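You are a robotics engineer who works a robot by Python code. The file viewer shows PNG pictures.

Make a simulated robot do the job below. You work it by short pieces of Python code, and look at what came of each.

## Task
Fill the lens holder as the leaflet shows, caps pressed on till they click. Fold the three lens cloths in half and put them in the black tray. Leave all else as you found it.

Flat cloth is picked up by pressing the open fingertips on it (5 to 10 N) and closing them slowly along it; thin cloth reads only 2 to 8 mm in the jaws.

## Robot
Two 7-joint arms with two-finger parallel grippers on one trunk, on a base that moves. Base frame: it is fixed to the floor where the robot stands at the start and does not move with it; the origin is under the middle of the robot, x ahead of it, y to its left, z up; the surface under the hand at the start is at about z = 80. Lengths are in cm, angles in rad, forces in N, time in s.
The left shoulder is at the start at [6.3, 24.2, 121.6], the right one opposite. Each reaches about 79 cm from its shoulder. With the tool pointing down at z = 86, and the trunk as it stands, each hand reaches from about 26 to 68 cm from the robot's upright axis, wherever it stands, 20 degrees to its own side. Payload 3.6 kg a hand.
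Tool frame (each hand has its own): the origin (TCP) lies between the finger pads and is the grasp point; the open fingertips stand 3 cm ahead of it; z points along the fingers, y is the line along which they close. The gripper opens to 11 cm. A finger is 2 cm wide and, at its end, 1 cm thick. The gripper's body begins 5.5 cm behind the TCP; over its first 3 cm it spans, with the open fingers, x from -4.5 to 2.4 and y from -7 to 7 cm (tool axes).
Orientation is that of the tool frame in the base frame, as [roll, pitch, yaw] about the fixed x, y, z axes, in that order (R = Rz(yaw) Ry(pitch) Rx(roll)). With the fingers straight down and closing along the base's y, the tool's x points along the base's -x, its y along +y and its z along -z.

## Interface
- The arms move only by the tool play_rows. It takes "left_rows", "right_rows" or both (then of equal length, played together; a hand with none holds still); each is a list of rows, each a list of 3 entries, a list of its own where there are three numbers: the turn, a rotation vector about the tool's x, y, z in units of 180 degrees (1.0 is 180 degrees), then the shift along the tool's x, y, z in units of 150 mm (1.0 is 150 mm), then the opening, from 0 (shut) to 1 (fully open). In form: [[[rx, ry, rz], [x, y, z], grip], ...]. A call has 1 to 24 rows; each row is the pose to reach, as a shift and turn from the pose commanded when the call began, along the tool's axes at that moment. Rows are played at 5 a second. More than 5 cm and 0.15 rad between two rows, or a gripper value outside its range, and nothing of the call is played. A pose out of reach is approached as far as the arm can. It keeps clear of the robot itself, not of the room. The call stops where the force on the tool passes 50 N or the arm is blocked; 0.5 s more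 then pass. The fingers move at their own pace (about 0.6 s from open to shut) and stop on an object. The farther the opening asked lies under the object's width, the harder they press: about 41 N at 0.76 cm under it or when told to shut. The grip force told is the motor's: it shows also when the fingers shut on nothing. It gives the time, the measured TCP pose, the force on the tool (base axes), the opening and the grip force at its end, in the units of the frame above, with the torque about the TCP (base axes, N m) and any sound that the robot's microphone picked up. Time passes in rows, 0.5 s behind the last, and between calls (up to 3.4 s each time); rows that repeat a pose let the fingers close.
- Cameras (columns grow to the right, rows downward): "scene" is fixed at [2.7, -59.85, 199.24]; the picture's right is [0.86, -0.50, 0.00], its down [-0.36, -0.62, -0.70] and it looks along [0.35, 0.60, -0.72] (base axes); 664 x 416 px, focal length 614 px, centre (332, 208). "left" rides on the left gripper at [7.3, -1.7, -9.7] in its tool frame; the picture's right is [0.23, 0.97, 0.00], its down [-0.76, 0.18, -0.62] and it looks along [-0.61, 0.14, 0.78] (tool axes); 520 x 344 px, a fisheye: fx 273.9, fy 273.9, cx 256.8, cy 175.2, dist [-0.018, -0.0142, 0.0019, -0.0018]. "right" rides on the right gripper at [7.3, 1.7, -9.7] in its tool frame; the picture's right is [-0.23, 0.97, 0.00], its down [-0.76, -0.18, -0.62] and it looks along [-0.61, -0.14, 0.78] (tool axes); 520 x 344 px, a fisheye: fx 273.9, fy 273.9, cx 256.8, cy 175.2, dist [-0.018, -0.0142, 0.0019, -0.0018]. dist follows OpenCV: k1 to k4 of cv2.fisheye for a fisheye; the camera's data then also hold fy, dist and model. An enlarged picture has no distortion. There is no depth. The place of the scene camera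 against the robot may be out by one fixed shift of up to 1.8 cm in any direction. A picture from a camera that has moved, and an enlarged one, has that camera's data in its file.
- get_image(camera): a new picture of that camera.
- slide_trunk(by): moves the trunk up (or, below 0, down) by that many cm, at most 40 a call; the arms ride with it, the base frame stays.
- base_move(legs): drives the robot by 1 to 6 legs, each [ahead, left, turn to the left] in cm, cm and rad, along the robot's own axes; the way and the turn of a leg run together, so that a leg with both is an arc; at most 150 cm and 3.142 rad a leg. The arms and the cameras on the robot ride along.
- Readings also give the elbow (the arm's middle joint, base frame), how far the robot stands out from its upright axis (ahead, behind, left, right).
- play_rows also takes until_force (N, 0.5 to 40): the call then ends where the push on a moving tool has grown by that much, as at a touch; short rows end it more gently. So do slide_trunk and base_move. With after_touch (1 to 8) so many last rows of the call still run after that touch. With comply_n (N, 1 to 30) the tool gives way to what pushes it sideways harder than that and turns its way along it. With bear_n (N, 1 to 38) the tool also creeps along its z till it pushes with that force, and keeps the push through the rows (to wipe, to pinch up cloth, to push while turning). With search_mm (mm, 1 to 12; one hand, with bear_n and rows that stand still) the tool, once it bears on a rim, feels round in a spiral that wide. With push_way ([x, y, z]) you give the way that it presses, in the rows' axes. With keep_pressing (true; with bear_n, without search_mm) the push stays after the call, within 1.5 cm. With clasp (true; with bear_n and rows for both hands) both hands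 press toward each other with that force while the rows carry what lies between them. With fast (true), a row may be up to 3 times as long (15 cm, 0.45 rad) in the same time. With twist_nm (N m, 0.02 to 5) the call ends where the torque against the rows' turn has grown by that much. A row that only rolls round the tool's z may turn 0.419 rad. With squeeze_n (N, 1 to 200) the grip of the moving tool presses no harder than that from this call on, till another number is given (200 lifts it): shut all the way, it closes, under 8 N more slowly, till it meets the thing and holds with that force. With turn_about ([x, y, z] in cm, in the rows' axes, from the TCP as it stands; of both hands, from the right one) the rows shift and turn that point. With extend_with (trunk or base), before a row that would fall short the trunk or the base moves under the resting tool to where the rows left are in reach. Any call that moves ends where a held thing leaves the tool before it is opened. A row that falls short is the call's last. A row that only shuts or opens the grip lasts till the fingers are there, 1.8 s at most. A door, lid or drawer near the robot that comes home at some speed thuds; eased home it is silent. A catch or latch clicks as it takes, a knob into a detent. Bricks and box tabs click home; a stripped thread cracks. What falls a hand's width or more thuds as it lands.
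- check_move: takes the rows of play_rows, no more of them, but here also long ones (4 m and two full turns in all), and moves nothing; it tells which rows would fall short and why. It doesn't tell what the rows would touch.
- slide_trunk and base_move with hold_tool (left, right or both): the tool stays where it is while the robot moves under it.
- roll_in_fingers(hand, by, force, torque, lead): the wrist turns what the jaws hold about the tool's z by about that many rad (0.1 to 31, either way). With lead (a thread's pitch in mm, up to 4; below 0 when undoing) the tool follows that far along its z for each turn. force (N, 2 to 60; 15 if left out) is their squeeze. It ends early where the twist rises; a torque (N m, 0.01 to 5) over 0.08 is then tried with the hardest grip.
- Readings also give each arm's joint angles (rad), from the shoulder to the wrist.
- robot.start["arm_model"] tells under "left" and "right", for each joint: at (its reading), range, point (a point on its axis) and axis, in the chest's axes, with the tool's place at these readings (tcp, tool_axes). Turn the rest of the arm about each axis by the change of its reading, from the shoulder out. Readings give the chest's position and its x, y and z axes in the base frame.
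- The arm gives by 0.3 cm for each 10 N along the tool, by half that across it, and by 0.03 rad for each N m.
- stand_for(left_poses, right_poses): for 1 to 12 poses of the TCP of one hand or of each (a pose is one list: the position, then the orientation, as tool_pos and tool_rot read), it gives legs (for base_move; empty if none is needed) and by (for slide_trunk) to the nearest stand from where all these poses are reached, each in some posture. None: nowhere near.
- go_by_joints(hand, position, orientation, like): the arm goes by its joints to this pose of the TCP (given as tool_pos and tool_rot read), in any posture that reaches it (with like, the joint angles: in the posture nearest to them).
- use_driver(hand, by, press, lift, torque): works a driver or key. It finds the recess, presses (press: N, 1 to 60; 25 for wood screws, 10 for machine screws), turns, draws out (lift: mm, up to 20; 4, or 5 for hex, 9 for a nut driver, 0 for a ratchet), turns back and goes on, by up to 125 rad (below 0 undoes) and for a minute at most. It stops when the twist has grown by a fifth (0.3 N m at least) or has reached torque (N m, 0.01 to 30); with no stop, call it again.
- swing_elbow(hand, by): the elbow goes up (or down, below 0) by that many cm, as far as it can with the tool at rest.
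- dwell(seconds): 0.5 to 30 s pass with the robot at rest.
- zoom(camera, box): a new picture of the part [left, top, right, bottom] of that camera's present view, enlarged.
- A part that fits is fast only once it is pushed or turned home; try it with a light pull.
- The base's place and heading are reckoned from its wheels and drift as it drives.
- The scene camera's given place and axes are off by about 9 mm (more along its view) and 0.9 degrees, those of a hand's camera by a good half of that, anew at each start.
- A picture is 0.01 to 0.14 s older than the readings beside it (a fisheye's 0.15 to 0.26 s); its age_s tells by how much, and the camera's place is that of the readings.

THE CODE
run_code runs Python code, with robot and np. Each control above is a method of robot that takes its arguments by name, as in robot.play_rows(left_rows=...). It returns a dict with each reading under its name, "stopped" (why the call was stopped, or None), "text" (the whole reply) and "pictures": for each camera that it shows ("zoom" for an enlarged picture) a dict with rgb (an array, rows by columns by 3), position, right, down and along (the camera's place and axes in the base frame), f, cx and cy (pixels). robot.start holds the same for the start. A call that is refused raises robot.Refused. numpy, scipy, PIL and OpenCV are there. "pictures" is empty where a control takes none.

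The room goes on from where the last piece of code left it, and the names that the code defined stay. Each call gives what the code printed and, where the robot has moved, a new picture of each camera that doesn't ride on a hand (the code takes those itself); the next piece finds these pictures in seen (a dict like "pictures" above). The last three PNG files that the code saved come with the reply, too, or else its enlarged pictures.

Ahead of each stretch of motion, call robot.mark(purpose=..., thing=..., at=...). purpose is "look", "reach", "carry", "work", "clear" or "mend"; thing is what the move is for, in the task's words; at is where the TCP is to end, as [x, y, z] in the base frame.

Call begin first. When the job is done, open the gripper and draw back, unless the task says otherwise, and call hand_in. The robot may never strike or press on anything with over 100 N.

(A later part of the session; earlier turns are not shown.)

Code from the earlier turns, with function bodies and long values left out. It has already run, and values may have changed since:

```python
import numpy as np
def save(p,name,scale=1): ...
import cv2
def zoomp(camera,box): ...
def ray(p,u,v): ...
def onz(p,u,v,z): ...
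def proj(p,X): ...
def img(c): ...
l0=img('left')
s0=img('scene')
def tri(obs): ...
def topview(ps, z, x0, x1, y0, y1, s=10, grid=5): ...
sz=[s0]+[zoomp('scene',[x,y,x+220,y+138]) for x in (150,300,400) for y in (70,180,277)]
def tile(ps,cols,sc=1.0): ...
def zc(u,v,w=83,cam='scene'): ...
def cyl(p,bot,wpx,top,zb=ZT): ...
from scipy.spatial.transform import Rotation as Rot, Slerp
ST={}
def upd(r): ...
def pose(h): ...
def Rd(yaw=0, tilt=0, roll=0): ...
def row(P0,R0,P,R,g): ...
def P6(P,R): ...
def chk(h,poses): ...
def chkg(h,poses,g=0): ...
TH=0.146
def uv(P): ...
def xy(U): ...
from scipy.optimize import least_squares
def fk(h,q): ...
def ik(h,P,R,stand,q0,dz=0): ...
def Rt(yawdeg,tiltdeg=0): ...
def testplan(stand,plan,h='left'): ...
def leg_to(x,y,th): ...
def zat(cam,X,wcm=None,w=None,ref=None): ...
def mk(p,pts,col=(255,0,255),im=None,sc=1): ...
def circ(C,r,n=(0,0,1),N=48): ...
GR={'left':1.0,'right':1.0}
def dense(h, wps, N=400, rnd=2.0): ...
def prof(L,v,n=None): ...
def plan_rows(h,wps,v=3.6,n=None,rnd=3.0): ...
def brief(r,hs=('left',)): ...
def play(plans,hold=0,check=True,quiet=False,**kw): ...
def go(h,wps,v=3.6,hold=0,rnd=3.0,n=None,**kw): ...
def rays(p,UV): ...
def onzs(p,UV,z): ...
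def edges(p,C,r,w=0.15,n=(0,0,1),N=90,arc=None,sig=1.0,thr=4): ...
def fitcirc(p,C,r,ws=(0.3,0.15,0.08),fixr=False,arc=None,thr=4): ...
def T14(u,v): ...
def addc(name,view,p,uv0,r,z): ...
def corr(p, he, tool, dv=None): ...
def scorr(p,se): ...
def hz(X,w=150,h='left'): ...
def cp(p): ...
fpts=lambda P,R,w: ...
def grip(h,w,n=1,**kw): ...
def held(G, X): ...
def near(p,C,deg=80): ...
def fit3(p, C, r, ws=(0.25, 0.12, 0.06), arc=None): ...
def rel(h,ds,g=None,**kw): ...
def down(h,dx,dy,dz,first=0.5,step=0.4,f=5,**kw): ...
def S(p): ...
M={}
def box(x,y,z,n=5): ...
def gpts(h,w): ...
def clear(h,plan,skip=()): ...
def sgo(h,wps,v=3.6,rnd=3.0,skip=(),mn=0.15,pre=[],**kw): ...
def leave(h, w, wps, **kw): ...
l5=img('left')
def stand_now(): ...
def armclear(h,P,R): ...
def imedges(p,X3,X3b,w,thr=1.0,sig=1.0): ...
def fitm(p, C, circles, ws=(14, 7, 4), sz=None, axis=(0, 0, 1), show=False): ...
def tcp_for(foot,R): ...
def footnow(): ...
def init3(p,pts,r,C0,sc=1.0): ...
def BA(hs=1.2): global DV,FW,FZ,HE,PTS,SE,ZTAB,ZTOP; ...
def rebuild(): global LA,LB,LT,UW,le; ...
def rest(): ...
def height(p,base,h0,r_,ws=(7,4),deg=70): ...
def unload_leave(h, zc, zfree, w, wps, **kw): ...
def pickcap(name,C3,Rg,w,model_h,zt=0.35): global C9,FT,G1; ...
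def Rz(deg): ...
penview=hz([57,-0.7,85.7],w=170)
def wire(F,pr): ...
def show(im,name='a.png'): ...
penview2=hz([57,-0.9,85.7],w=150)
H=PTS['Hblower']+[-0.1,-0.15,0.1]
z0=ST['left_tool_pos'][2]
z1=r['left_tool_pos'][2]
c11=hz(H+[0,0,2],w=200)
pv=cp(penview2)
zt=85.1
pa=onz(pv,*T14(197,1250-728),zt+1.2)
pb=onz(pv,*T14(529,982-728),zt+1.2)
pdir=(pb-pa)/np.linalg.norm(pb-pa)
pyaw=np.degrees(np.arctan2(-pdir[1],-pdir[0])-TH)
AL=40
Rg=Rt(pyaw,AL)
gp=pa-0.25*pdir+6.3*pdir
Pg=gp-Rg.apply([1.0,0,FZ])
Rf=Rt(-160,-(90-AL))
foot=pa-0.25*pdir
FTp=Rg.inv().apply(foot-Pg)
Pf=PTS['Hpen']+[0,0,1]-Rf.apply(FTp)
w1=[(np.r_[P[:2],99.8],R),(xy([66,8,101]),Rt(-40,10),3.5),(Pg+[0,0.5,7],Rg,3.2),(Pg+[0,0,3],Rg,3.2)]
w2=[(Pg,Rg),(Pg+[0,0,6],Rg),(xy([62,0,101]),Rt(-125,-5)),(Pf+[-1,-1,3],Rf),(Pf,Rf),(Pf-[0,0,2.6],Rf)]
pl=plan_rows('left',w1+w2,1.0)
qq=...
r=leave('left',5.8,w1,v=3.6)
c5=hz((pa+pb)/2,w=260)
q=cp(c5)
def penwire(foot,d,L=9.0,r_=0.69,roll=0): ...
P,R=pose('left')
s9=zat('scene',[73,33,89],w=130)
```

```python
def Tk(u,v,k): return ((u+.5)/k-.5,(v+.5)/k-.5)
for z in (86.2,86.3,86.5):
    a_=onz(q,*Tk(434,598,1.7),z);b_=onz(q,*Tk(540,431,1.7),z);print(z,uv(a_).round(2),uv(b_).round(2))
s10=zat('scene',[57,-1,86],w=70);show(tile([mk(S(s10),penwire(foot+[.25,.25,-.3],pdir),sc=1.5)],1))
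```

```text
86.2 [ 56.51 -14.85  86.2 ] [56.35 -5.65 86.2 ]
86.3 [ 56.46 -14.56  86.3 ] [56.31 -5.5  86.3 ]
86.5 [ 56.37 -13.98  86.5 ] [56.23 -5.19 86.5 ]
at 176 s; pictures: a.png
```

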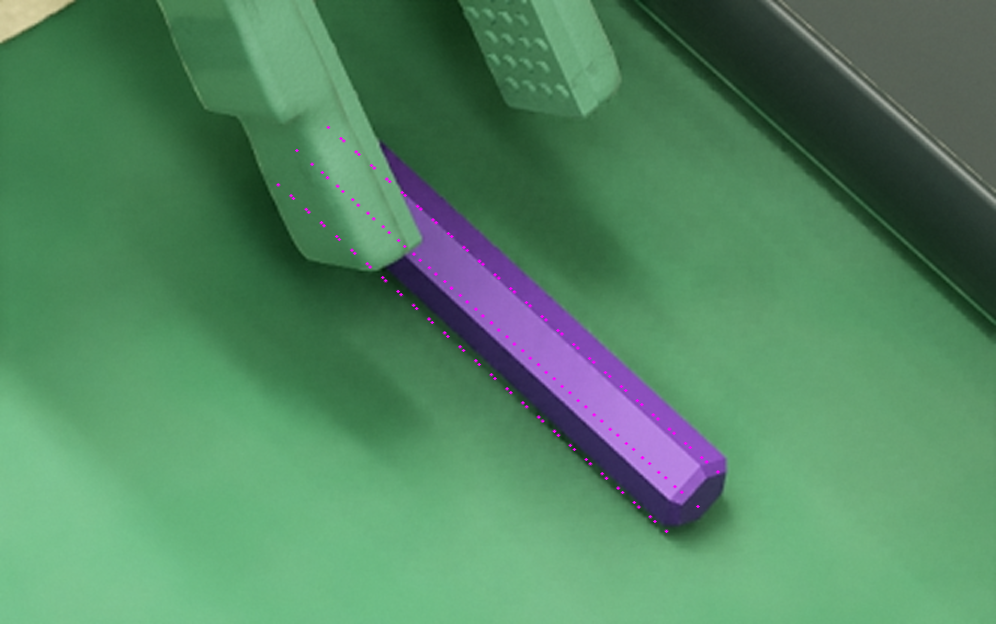

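```python
for z in (86.3,86.5,86.7):
    a_=onz(q,*Tk(425,601,1.7),z);b_=onz(q,*Tk(524,435,1.7),z);print(z,uv(a_).round(2),uv(b_).round(2),np.linalg.norm(a_-b_))
a_=onz(q,*Tk(425,601,1.7),86.6);b_=onz(q,*Tk(524,435,1.7),86.6)
pdir=(b_-a_)/np.linalg.norm(b_-a_);pyaw=np.degrees(np.arctan2(-pdir[1],-pdir[0])-TH);print(pyaw)
Rg=Rt(pyaw,AL);gp=b_-2.0*pdir;gp[2]=85.25;Pg=gp-Rg.apply([1.0,0,FZ]);print(uv(Pg))
P,R=pose('left')
pl=[(np.r_[(P[:2]+Pg[:2])/2,P[2]-.4],Rg,3.0/11)]+[(np.r_[Pg[:2],z],Rg,3.0/11) for z in np.arange(P[2]-1.0,Pg[2]-0.45,-0.3)]
r=play({'left':pl},until_force=3);rest()
c6=hz(gp+[0,0,.5],w=200);P,R=pose('left')
show(mk(cp(c6),fpts(P,R,ST['left_grip_width']),(0,255,255),sc=1.5))
```

```text
86.3 [ 56.28 -14.98  86.3 ] [56.11 -5.72 86.3 ] 9.259770811771066
86.5 [ 56.2  -14.39  86.5 ] [56.04 -5.41 86.5 ] 8.98496527976876
86.7 [ 56.12 -13.81  86.7 ] [55.96 -5.1  86.7 ] 8.710159747766458
-88.95485685566459
[56.01388036 -6.22404839 88.03171467]
left t 178.4 pos [56.4, 1.99, 88.27] rot [3.14, 0.7, 1.736] F [-2.1, 0.6, 1.8] M [-0.04, -0.19, 0.18] w 3.02 gf 0.1 elb [46.59, 41.1, 95.89] q [0.375, 0.579, -0.745, 2.18, 1.072, -1.417, 0.353]
  >> left joints allow a turn about the tool's z of: [4.887, -2.967]
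  >> stops so far: 1, the hardest at 52 N
  >> stopped in row 10 (left hand): the force on the tool changed by as much as was asked; the commanded pose now lies on the row's line, as far along as the tool got
  chest [21.53, 8.51, 121.84] stopped stopped in row 10 (left hand): the force on the tool changed by as much as was asked; the commanded pose now lies on the row's line, as far along as the tool got
at 179 s; pictures: scene, a.png
```

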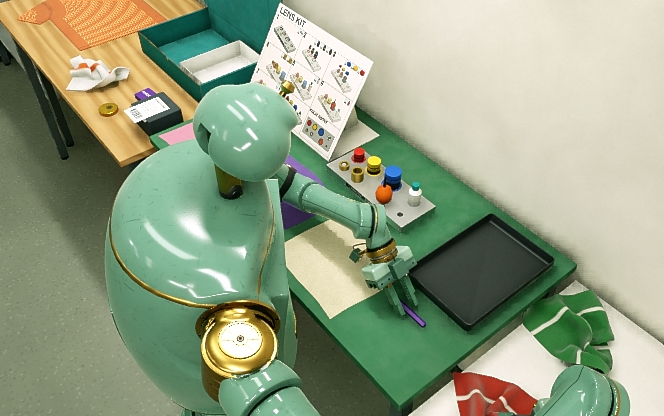

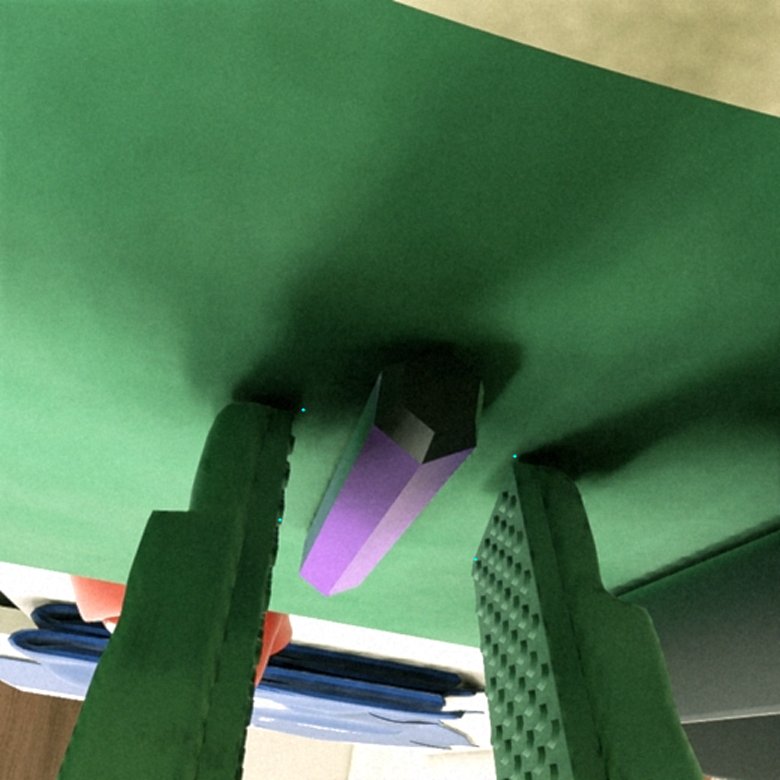

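```python
r=rel('left',[[0,0,0.12]]*2,g=3.0*0+0,squeeze_n=24);
r=grip('left',0) if r['left_grip_width']>1.6 else r
rest();c9=hz(gp+[0,0,.7],w=200);G1=pose('left');s10=zat('scene',[57,-1,86],w=70)
show(tile([cv2.resize(c9['rgb'],None,fx=1.5,fy=1.5),cv2.resize(s10['rgb'],None,fx=1.4,fy=1.4)],2));print(ST['left_grip_width'],ST['left_gripper_force'])
```

```text
left t 179.8 pos [56.39, 2.03, 88.44] rot [3.141, 0.698, 1.74] F [-2.6, 1.3, 0.7] M [-0.12, -0.23, 0.18] w 1.29 gf 17.7 elb [46.6, 41.11, 95.91] q [0.377, 0.581, -0.745, 2.185, 1.075, -1.424, 0.361]
  >> left joints allow a turn about the tool's z of: [4.887, -2.967]
  >> stops so far: 1, the hardest at 52 N
  chest [21.54, 8.5, 121.84] stopped None
1.27 23.7
at 180 s; pictures: scene, a.png
```

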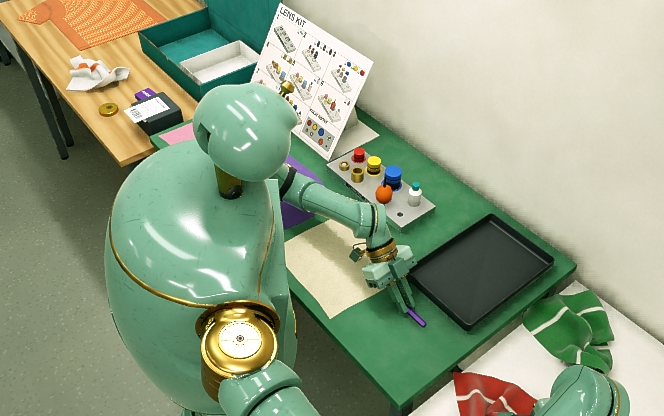

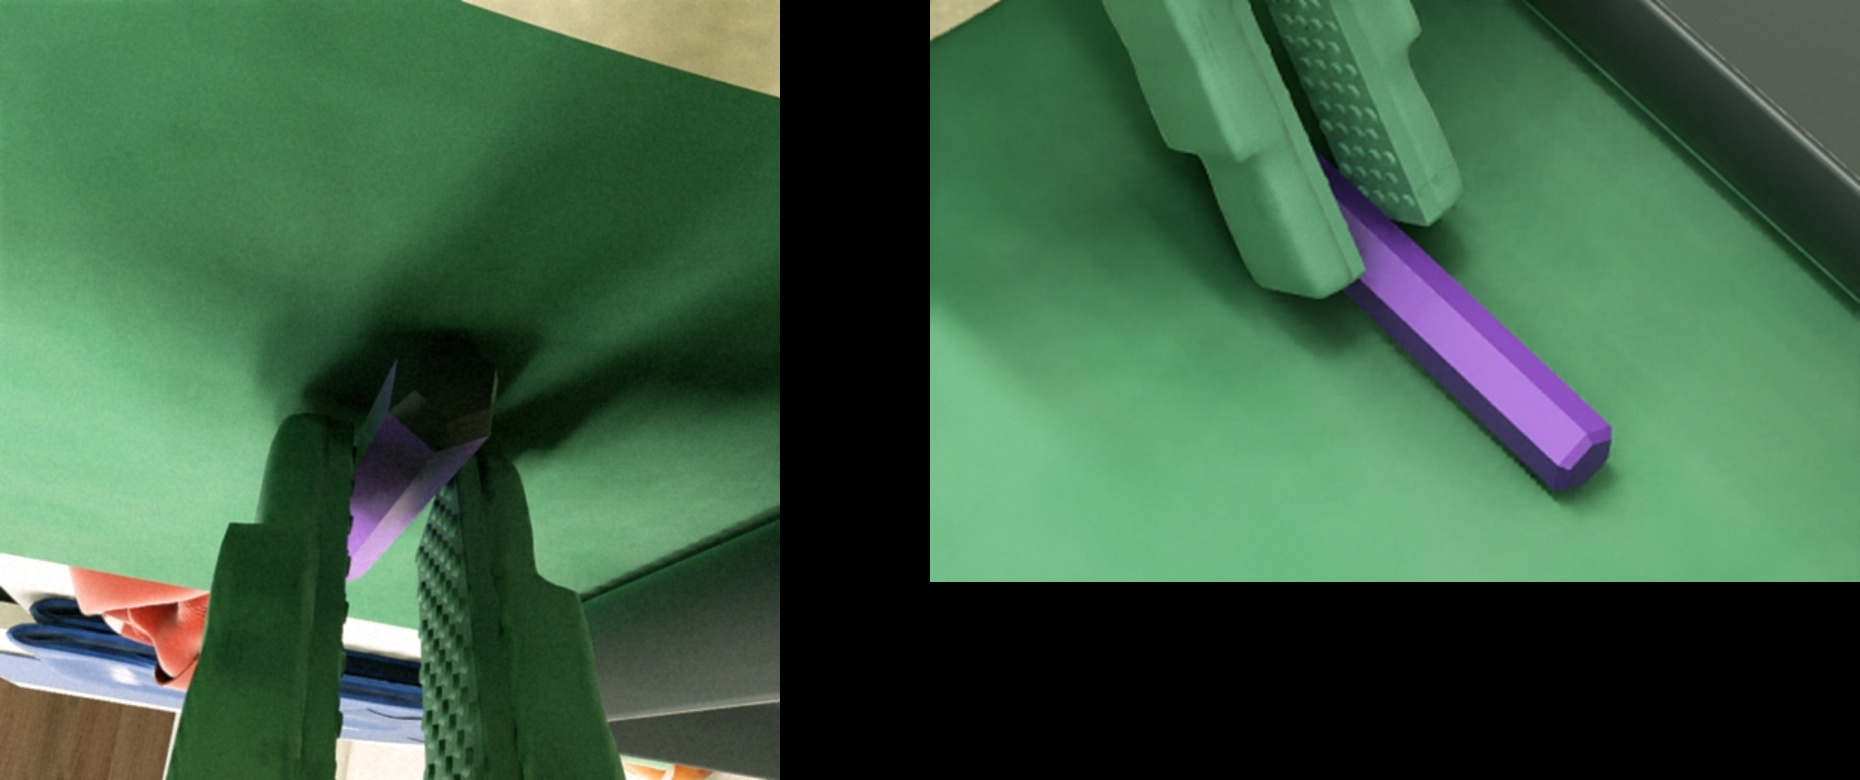

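```python
q=cp(c9)
a_=onz(q,*Tk(353,580,1.5),86.8);b_=onz(q,*Tk(437,451,1.5),86.8);print(uv(a_),uv(b_),np.linalg.norm(a_-b_),G1[1].inv().apply(a_-G1[0]),G1[1].inv().apply(b_-G1[0]))
dT=G1[1].inv().apply([0,0,1.]);dT[1]=0;dT/=np.linalg.norm(dT)   # table normal in the tool
axT=np.array([-dT[2],0,dT[0]]);axT*=np.sign(axT[0]);print('pen axis (to tip) in tool',axT)
bT=G1[1].inv().apply(b_-[0,0,0.7]-G1[0]);bT[1]=0.03
FT=bT-8.6*axT;print('FT',FT)
Rf=Rt(-176,-(90-AL));print(Rf.apply(axT))
H=PTS['Hpen']+[-0.1,-0.15,0.1];Pf=H+[0,0,1.2]-Rf.apply(FT);P,R=pose('left')
w2=[(P+[0.3,0,6],R),(xy([62,-1,100.5]),Rt(-130,-5)),(Pf+[-1.2,-2.5,3],Rf),(Pf+[0,0,1.5],Rf),(Pf,Rf)]
pl=plan_rows('left',w2,1.0);clear('left',pl+[(Pf-[0,0,2.8],Rf,3/11)])
print('foot path',[uv(p_+r_.apply(FT)).round(1).tolist() for p_,r_,g_ in pl[::8]])
print(chkg('left',[(a[0],a[1]) for a in w2]+[(Pf-[0,0,2.8],Rf)]))
qq=np.array(ST['left_joint angles'])
for i in list(range(0,len(pl),12))+[len(pl)-1]:
    qq,e,pts=ik('left',pl[i][0],pl[i][1],stand_now(),qq);print(i,'%.2f'%e,qq.round(2),'elbow',uv(pts[3]).round(0),'wrist',uv(pts[5]).round(0))
```

```text
[ 56.40070978 -12.6923344   86.8       ] [56.02072483 -4.92428916 86.8       ] 7.777333437114448 [-3.9265207   0.1632913   5.43423918] [ 2.02995708 -0.04431817  0.43782185]
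pen axis (to tip) in tool [ 0.76612869  0.         -0.64268719]
FT [-4.10886896  0.03        6.5012214 ]
[1.28035692e-04 2.80689206e-05 9.99999991e-01]
clear {'table': (1.28, 'fing', 0), 'blower': (1.64, 'fing', 77)}
foot path [[56.3, -13.5, 86.5], [56.7, -13.1, 92.1], [57.1, -11.0, 92.3], [57.9, -8.5, 92.6], [58.9, -5.7, 93.2], [60.6, -2.4, 93.3], [63.3, 1.4, 92.5], [66.3, 5.1, 91.9], [69.4, 8.6, 91.6], [72.7, 12.3, 90.8]]
every row is in reach
0 0.00 [ 0.39  0.58 -0.75  2.19  1.08 -1.44  0.38] elbow [52. 34. 96.] wrist [ 56.   6. 103.]
12 0.00 [ 0.71  0.64 -0.83  2.25  1.47 -1.77  0.56] elbow [ 59.  31. 101.] wrist [ 58.   5. 112.]
24 0.00 [ 1.04  0.65 -1.01  2.15  1.87 -2.09  0.54] elbow [ 64.  29. 107.] wrist [ 60.   2. 116.]
36 0.00 [ 1.34  0.62 -1.24  2.04  2.21 -2.35  0.51] elbow [ 67.  26. 113.] wrist [ 61.  -2. 119.]
48 0.00 [ 1.39  0.69 -1.37  2.16  2.15 -2.54  0.42] elbow [ 67.  28. 115.] wrist [ 59.   0. 118.]
60 0.00 [ 1.29  0.81 -1.41  2.33  1.92 -2.73  0.24] elbow [ 66.  32. 113.] wrist [ 56.   5. 115.]
72 0.00 [ 1.24  1.04 -1.57  2.44  1.21 -2.36 -0.33] elbow [ 64.  39. 114.] wrist [ 56.  11. 110.]
76 0.00 [ 1.21  1.08 -1.61  2.4   1.04 -2.21 -0.42] elbow [ 63.  40. 114.] wrist [ 57.  12. 108.]
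at 180 s; pictures: scene
```

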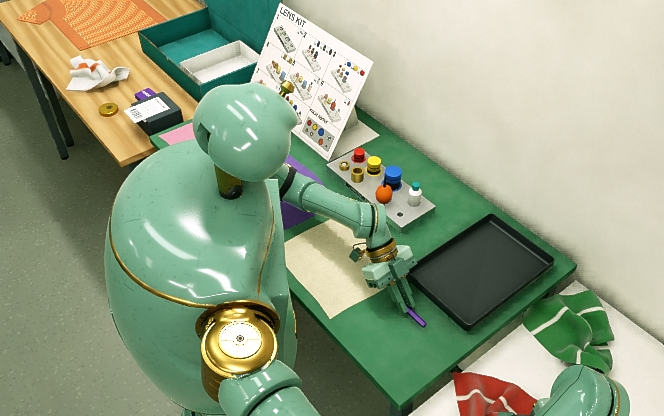

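```python
robot.mark(purpose='carry',thing='pen',at=(Pf-[0,0,2.8]).round(1).tolist())
r=sgo('left',w2,v=3.2,rnd=3);rest()
F=footnow();P,R=pose('left');ax=R.apply(axT);print(F,ax)
c10=hz(H+[0,0,1],w=110);c11=hz(H+[0,0,2],w=260);s7=zat('scene',[71.4,24.1,91],w=80);s8=zat('scene',[71.4,24.1,88.3],w=36)
hw=lambda H_:circ(H_,.775,N=32)
show(tile([mk(cp(c10),np.vstack([hw(H),circ(F,.55,N=16)]),sc=1.3),mk(cp(c11),hw(H),sc=1.3),mk(S(s7),np.array([F-H+PTS['Hpen']+t*ax for t in np.arange(0,9.2,.5)]),sc=1.3),mk(S(s8),hw(PTS['Hpen']),sc=1.3)],2))
```

```text
clear {'table': (1.28, 'fing', 0)}
left t 186.1 pos [68.42, 23.55, 95.75] rot [-3.136, -0.874, 0.206] F [-0.3, 0.3, -0.9] M [-0.02, -0.1, -0.03] w 1.27 gf 23.7 elb [56.21, 48.92, 113.42] q [1.19, 1.091, -1.595, 2.395, 1.025, -2.194, -0.449]
  >> left joints allow a turn about the tool's z of: [2.793, -5.061]
  >> stops so far: 1, the hardest at 52 N
  chest [21.55, 8.48, 121.89] stopped None
[70.71966925 24.01856132 88.45660705] [-6.98421992e-04 -2.50721483e-03  9.99996613e-01]
at 187 s; pictures: scene, a.png
```

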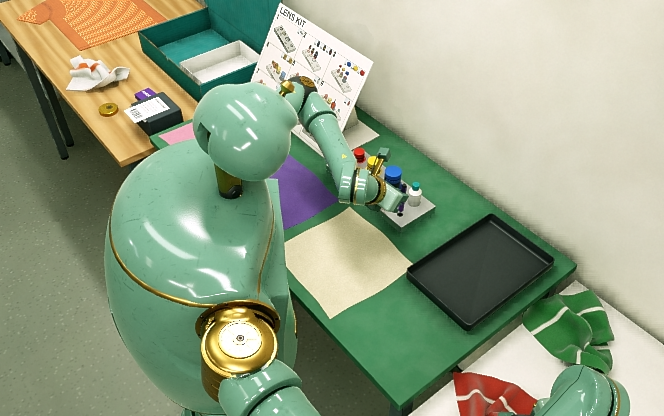

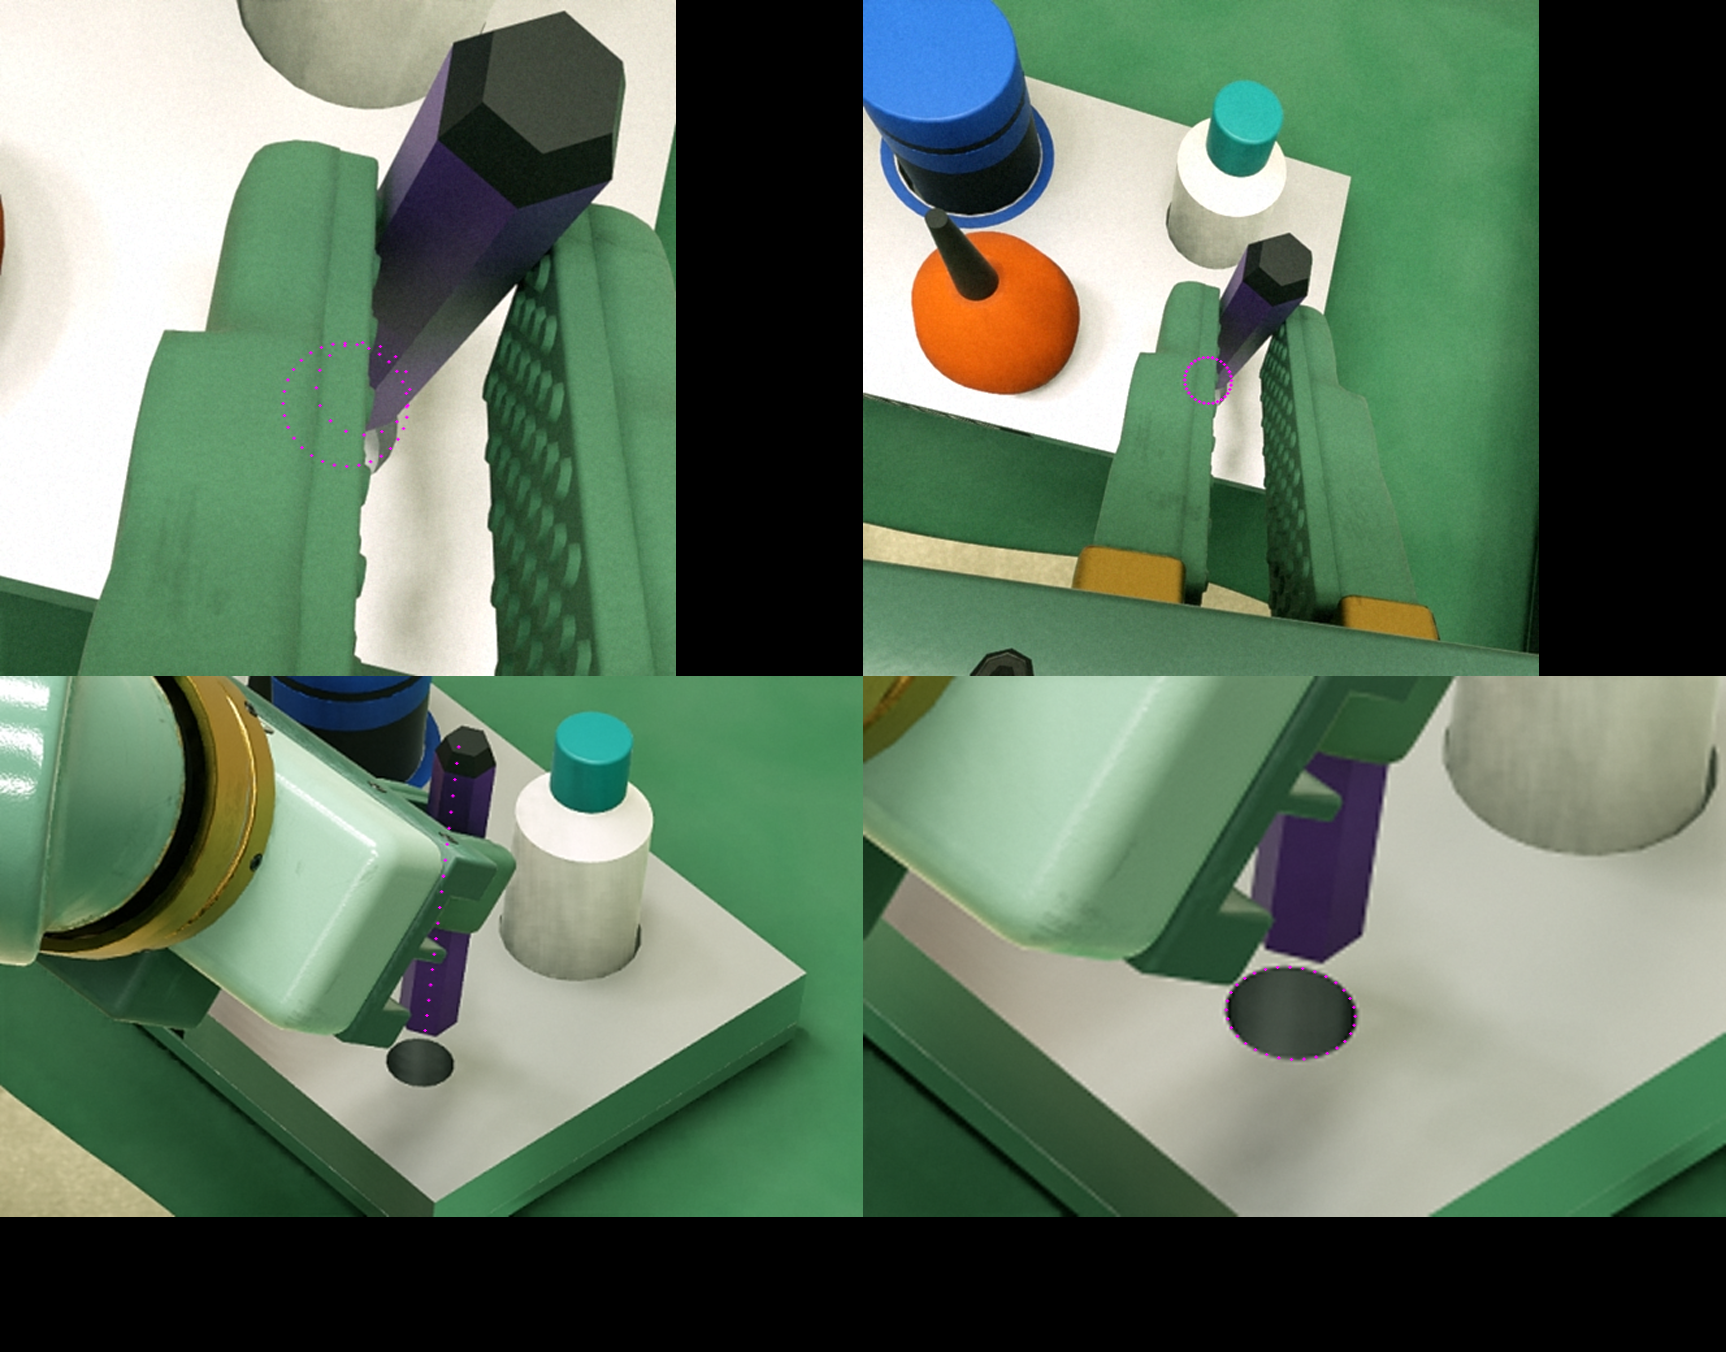

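```python
s11=zat('scene',F+[0.6,0,8.8],w=30);c12=hz(PTS['Hblue']+[0,0,1],w=150);c13=hz(H+[0,0,.5],w=50)
Cb_,XB=fitm(cp(c12),PTS['Hblue']+[-.35,0,0.1],[(0,2.70,100)],ws=(14,8,4))
print(Cb_-PTS['Hblue'])
show(tile([cv2.resize(s11['rgb'],None,fx=1.3,fy=1.3),mk(cp(c12),XB,sc=1.3),cv2.resize(c13['rgb'],None,fx=1.3,fy=1.3),cv2.resize(s8['rgb'],None,fx=1.3,fy=1.3)],2))
```

```text
fit [75.28 34.84 86.69] res px 1.0 35 / 51
[ 0.1674665   0.41719963 -0.50897694]
at 187 s; pictures: a.png
```

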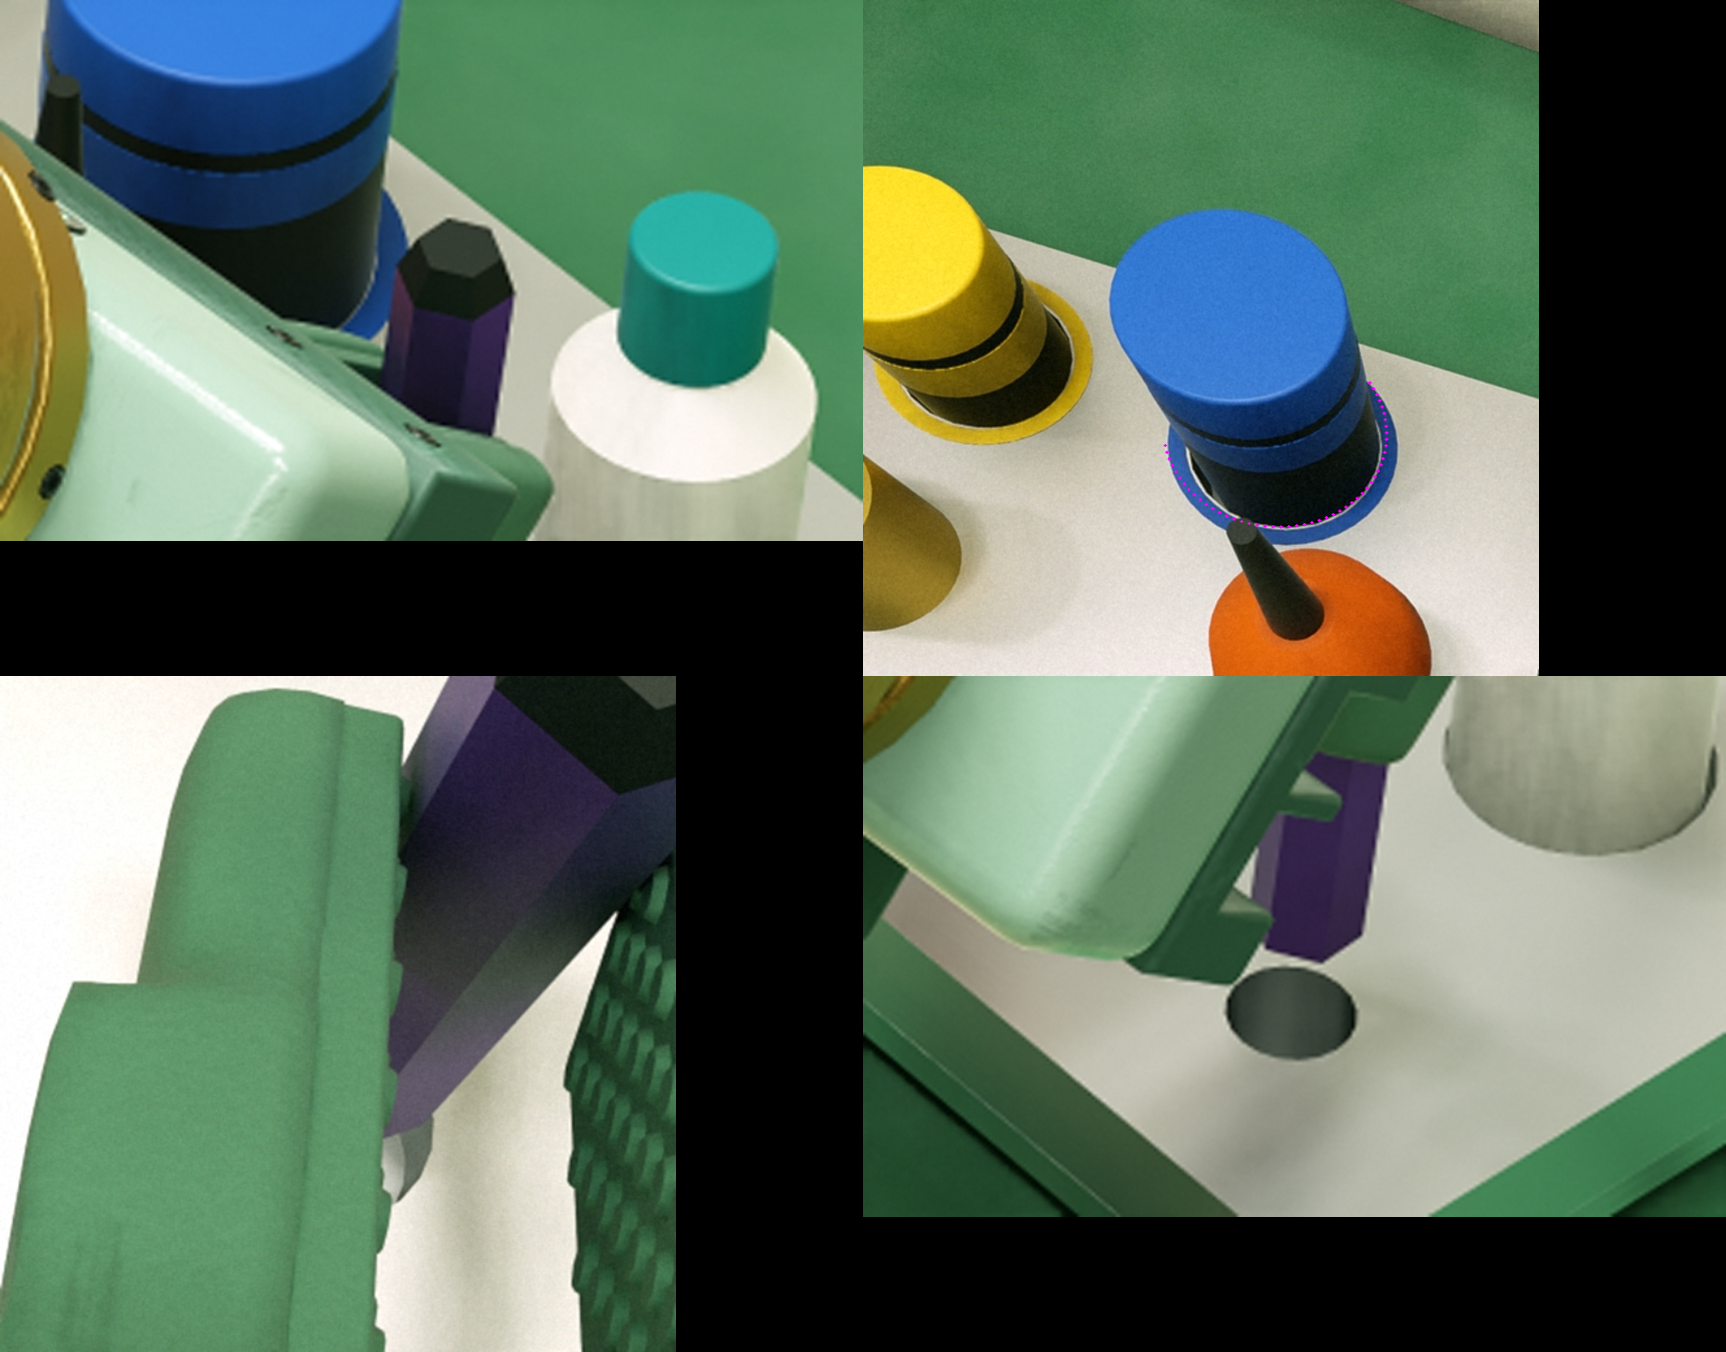

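```python
k=1.3
hv=[(c10,0,0,(543,153)),(c10,0,1,(483,103)),(c10,0,2,(494,31)),(c10,0,3,(564,11)),(c10,0,4,(623,62)),(c10,0,5,(612,133)),(c10,1,0,(517,208)),(c10,1,1,(438,140)),(c10,1,2,(453,42)),(c10,1,5,(611,180)),(c13,1,0,(618,118)),(c13,2,5,(433,438)),(c13,2,0,(362,465))]
sv=[(s11,0,0,(432,270)),(s11,0,5,(470,278)),(s11,0,4,(499,256)),(s11,0,3,(487,226)),(s11,0,2,(452,218)),(s11,0,1,(423,240)),(s11,1,0,(412,306)),(s11,1,5,(471,319)),(s11,1,4,(514,293)),(s11,1,1,(397,265)),(s8,2,0,(403,270)),(s8,2,5,(459,283)),(s8,2,4,(500,257))]
rings=[(c12,'Hblue',2.70,[(305,447),(337,512),(427,544),(512,503),(534,445)]),(c12,'Hyel',2.305,[(15,375),(47,422),(117,444),(207,408),(230,357)]),(c13,'Hpen',.775,[(433,454),(425,489),(400,524)]),(c10,'Hbottle',1.65,[(370,108),(300,88),(245,30)])]
def vert(x,lev,i):
    Rr=Rot.from_rotvec([x[3],x[4],0]);a=x[5]-i*np.pi/3;r_=x[6] if lev==0 else x[7];h_=[0,x[8],x[9]][lev]
    return x[:3]+Rr.apply([r_*np.cos(a),r_*np.sin(a),-h_])
def f(x):
    r=[];hc=lambda p:corr(p,HE,p['tool'],x[10:16])
    for p,lev,i,q_ in hv: r+=list((proj(hc(p),vert(x,lev,i))[0]-Tk(*q_,k))/(2 if lev<2 else 4))
    for p,lev,i,q_ in sv: r+=list((proj(S(p),vert(x,lev,i))[0]-Tk(*q_,k))/2)
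    for p,n,r_,pts in rings: r+=list((np.linalg.norm(onzs(hc(p),[Tk(*a,k) for a in pts],ZTOP)[:,:2]-PTS[n][:2],axis=1)-r_)/0.04)
    r+=list((proj(hc(c11),PTS['cBR'])[0]-Tk(488,177,k))/1.5)
    return np.r_[r,x[10:13]/.5,x[13:16]/.006]
s=least_squares(f,np.r_[F+[0.4,0,9],0,0,np.pi+TH,.45,.72,.5,8.7,np.zeros(6)],loss='soft_l1');x=s.x
print(x.round(3),np.abs(s.fun).round(1))
axf=Rot.from_rotvec([x[3],x[4],0]).apply([0,0,1]);footf=x[:3]-(x[9]+.25)*axf;print('axis',axf.round(3),'foot',footf.round(2),'delta',(PTS['Hpen']-footf).round(2))
```

```text
[ 7.1070e+01  2.4156e+01  9.7396e+01  2.1000e-02  5.0000e-03  3.3490e+00
  4.9400e-01  6.9500e-01  5.0400e-01  8.7640e+00  2.5800e-01  7.3000e-02
  2.4000e-02  6.0000e-03 -7.0000e-03  2.0000e-03] [0.4 0.1 0.  0.3 0.3 0.1 0.  0.4 0.5 0.1 0.2 0.2 0.2 0.1 0.1 0.3 0.5 0.4
 0.  0.2 0.3 0.  1.  0.8 3.9 1.1 0.9 1.2 0.6 0.4 0.9 0.5 0.8 0.7 1.9 0.
 2.1 0.9 0.5 0.2 0.4 0.5 0.1 0.1 0.3 0.  0.6 0.1 0.9 0.2 0.5 0.4 0.9 0.4
 0.1 1.3 0.2 0.6 0.  0.1 0.3 1.2 0.1 0.  0.4 1.  0.9 1.2 0.  0.5 0.5 0.1
 0.  0.9 1.2 0.3]
axis [ 0.005 -0.021  1.   ] foot [71.03 24.35 88.38] delta [-0.19 -0.11 -1.19]
at 187 s; pictures: none, as the robot has not moved
```

```python
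z0=ST['left_tool_pos'][2]
r=down('left',-0.19,-0.12,3.1,first=0.7,step=0.25,f=3.5);z1=r['left_tool_pos'][2];print('sank',z0-z1);rest()
s8=zat('scene',[71.4,24.1,89],w=50);c11=hz(H+[0,0,2],w=200)
show(tile([cv2.resize(s8['rgb'],None,fx=1.2,fy=1.2),cv2.resize(c11['rgb'],None,fx=1.1,fy=1.1)],2))
```

```text
left t 189.7 pos [68.28, 23.47, 92.95] rot [3.141, -0.876, 0.211] F [0.3, 0.0, 0.8] M [-0.01, -0.11, 0.0] w 1.27 gf 23.5 elb [56.11, 48.41, 112.2] q [1.136, 1.063, -1.634, 2.34, 0.918, -2.138, -0.442]
  >> left joints allow a turn about the tool's z of: [2.967, -5.061]
  >> stops so far: 1, the hardest at 52 N
  >> stopped in row 12 (left hand): the force on the tool changed by as much as was asked; the commanded pose now lies on the row's line, as far along as the tool got
  chest [21.52, 8.49, 121.9] stopped stopped in row 12 (left hand): the force on the tool changed by as much as was asked; the commanded pose now lies on the row's line, as far along as the tool got
sank 2.8299999999999983
at 190 s; pictures: scene, a.png
```

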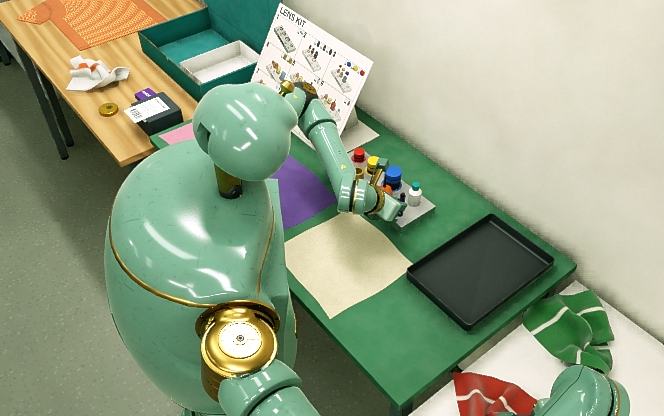

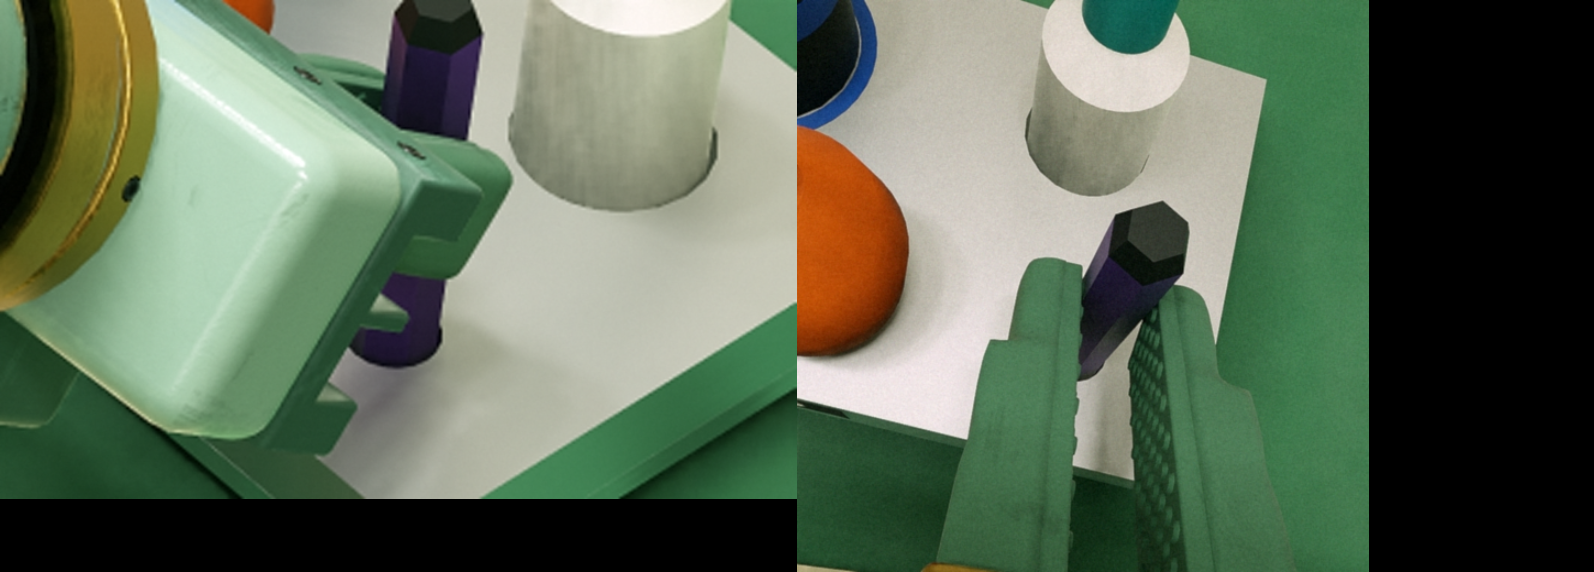

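```python
M['pen']=dict(c=PTS['Hpen'][:2],r=0.8,z0=ZTOP,z1=ZTOP-1.57+9.1)
def topuv(ps,z,u0,u1,v0,v1,s=12,grid=5):
    us=u1-(np.arange(int((u1-u0)*s))+.5)/s;vs=v1-(np.arange(int((v1-v0)*s))+.5)/s
    U,V=np.meshgrid(us,vs,indexing='ij');c,s_=np.cos(TH),np.sin(TH)
    P=np.stack([(c*U-s_*V).ravel(),(s_*U+c*V).ravel(),np.full(U.size,z)],1);out=np.zeros(U.shape+(3,),np.uint8)
    for p in ([ps] if isinstance(ps,dict) else ps):
        q_=proj(p,P).astype(np.float32).reshape(U.shape+(2,));im=cv2.remap(p['rgb'],q_[...,0],q_[...,1],cv2.INTER_CUBIC);h,w=p['rgb'].shape[:2]
        m=(q_[...,0]>1)&(q_[...,0]<w-2)&(q_[...,1]>1)&(q_[...,1]<h-2)&(((P-p['position'])@p['along']).reshape(U.shape)>0);out[m]=im[m]
    if grid:
        o=out.copy()
        for x in np.arange(np.ceil(u0/grid)*grid,u1,grid):
            r_=int((u1-x)*s);cv2.line(o,(0,r_),(o.shape[1],r_),(255,255,255),1)
            for I in(o,out):cv2.putText(I,'%g'%x,(2,r_-2),0,.45,(255,0,0),1)
        for y in np.arange(np.ceil(v0/grid)*grid,v1,grid):
            c_=int((v1-y)*s);cv2.line(o,(c_,0),(c_,o.shape[0]),(255,255,255),1)
            for I in(o,out):cv2.putText(I,'%g'%y,(c_+2,12),0,.45,(255,0,0),1)
        out=(0.7*out+0.3*o).astype(np.uint8)
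    return out
show(topuv([S(p) for p in sz],84.85,30,100,-28,95,14),'a.png')
l0c=corr(l0,HE,(np.array(robot.start['left_tool_pos']),Rot.from_euler('xyz',robot.start['left_tool_rot'])))
show(topuv(l0c,85.0,30,100,-28,95,12),'b.png')
X,e=tri([(S(s0),123,165),(l0c,500,146)]);print('wood table corner?',uv(X),e)
for z in (70,75,80): print(z,uv(onz(S(s0),123,165,z)).round(0),uv(onz(S(s0),0,5,z)).round(0))
print('legs',uv(onz(S(s0),66,158,0)).round(0),uv(onz(S(s0),211,306,0)).round(0))
fake=dict(l5);Pq=np.array([43.93,5.34,91.41]);Rq=Rot.from_euler('xyz',[-3.138,-0.002,1.712]);P5,R5=l5['tool'];dR=Rq*R5.inv()
fake['position']=Pq+dR.apply(l5['position']-P5)
for k_ in('right','down','along'):fake[k_]=dR.apply(l5[k_])
x0,y0,t0=stand_now()
for px in((70,40),(100,45),(130,50),(165,58),(190,42)):
    print(px,[Rot.from_euler('z',-t0).apply(onz(fake,*px,z)-[x0,y0,0]).round(0).tolist() for z in(5,25,50)])
```

```text
wood table corner? [ 18.418021    22.19677106 127.63021029] [4.28 4.28]
70 [32. 95. 70.] [ 36. 225.  70.]
75 [31. 89. 75.] [ 34. 214.  75.]
80 [29. 83. 80.] [ 32. 203.  80.]
legs [ 34. 202.   0.] [45. 80.  0.]
(70, 40) [[-29.0, -46.0, 5.0], [-18.0, -34.0, 25.0], [-5.0, -20.0, 50.0]]
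(100, 45) [[-14.0, -40.0, 5.0], [-7.0, -29.0, 25.0], [2.0, -16.0, 50.0]]
(130, 50) [[-2.0, -34.0, 5.0], [3.0, -25.0, 25.0], [9.0, -13.0, 50.0]]
(165, 58) [[12.0, -28.0, 5.0], [14.0, -20.0, 25.0], [16.0, -10.0, 50.0]]
(190, 42) [[15.0, -18.0, 5.0], [17.0, -12.0, 25.0], [18.0, -4.0, 50.0]]
at 190 s; pictures: a.png, b.png
```

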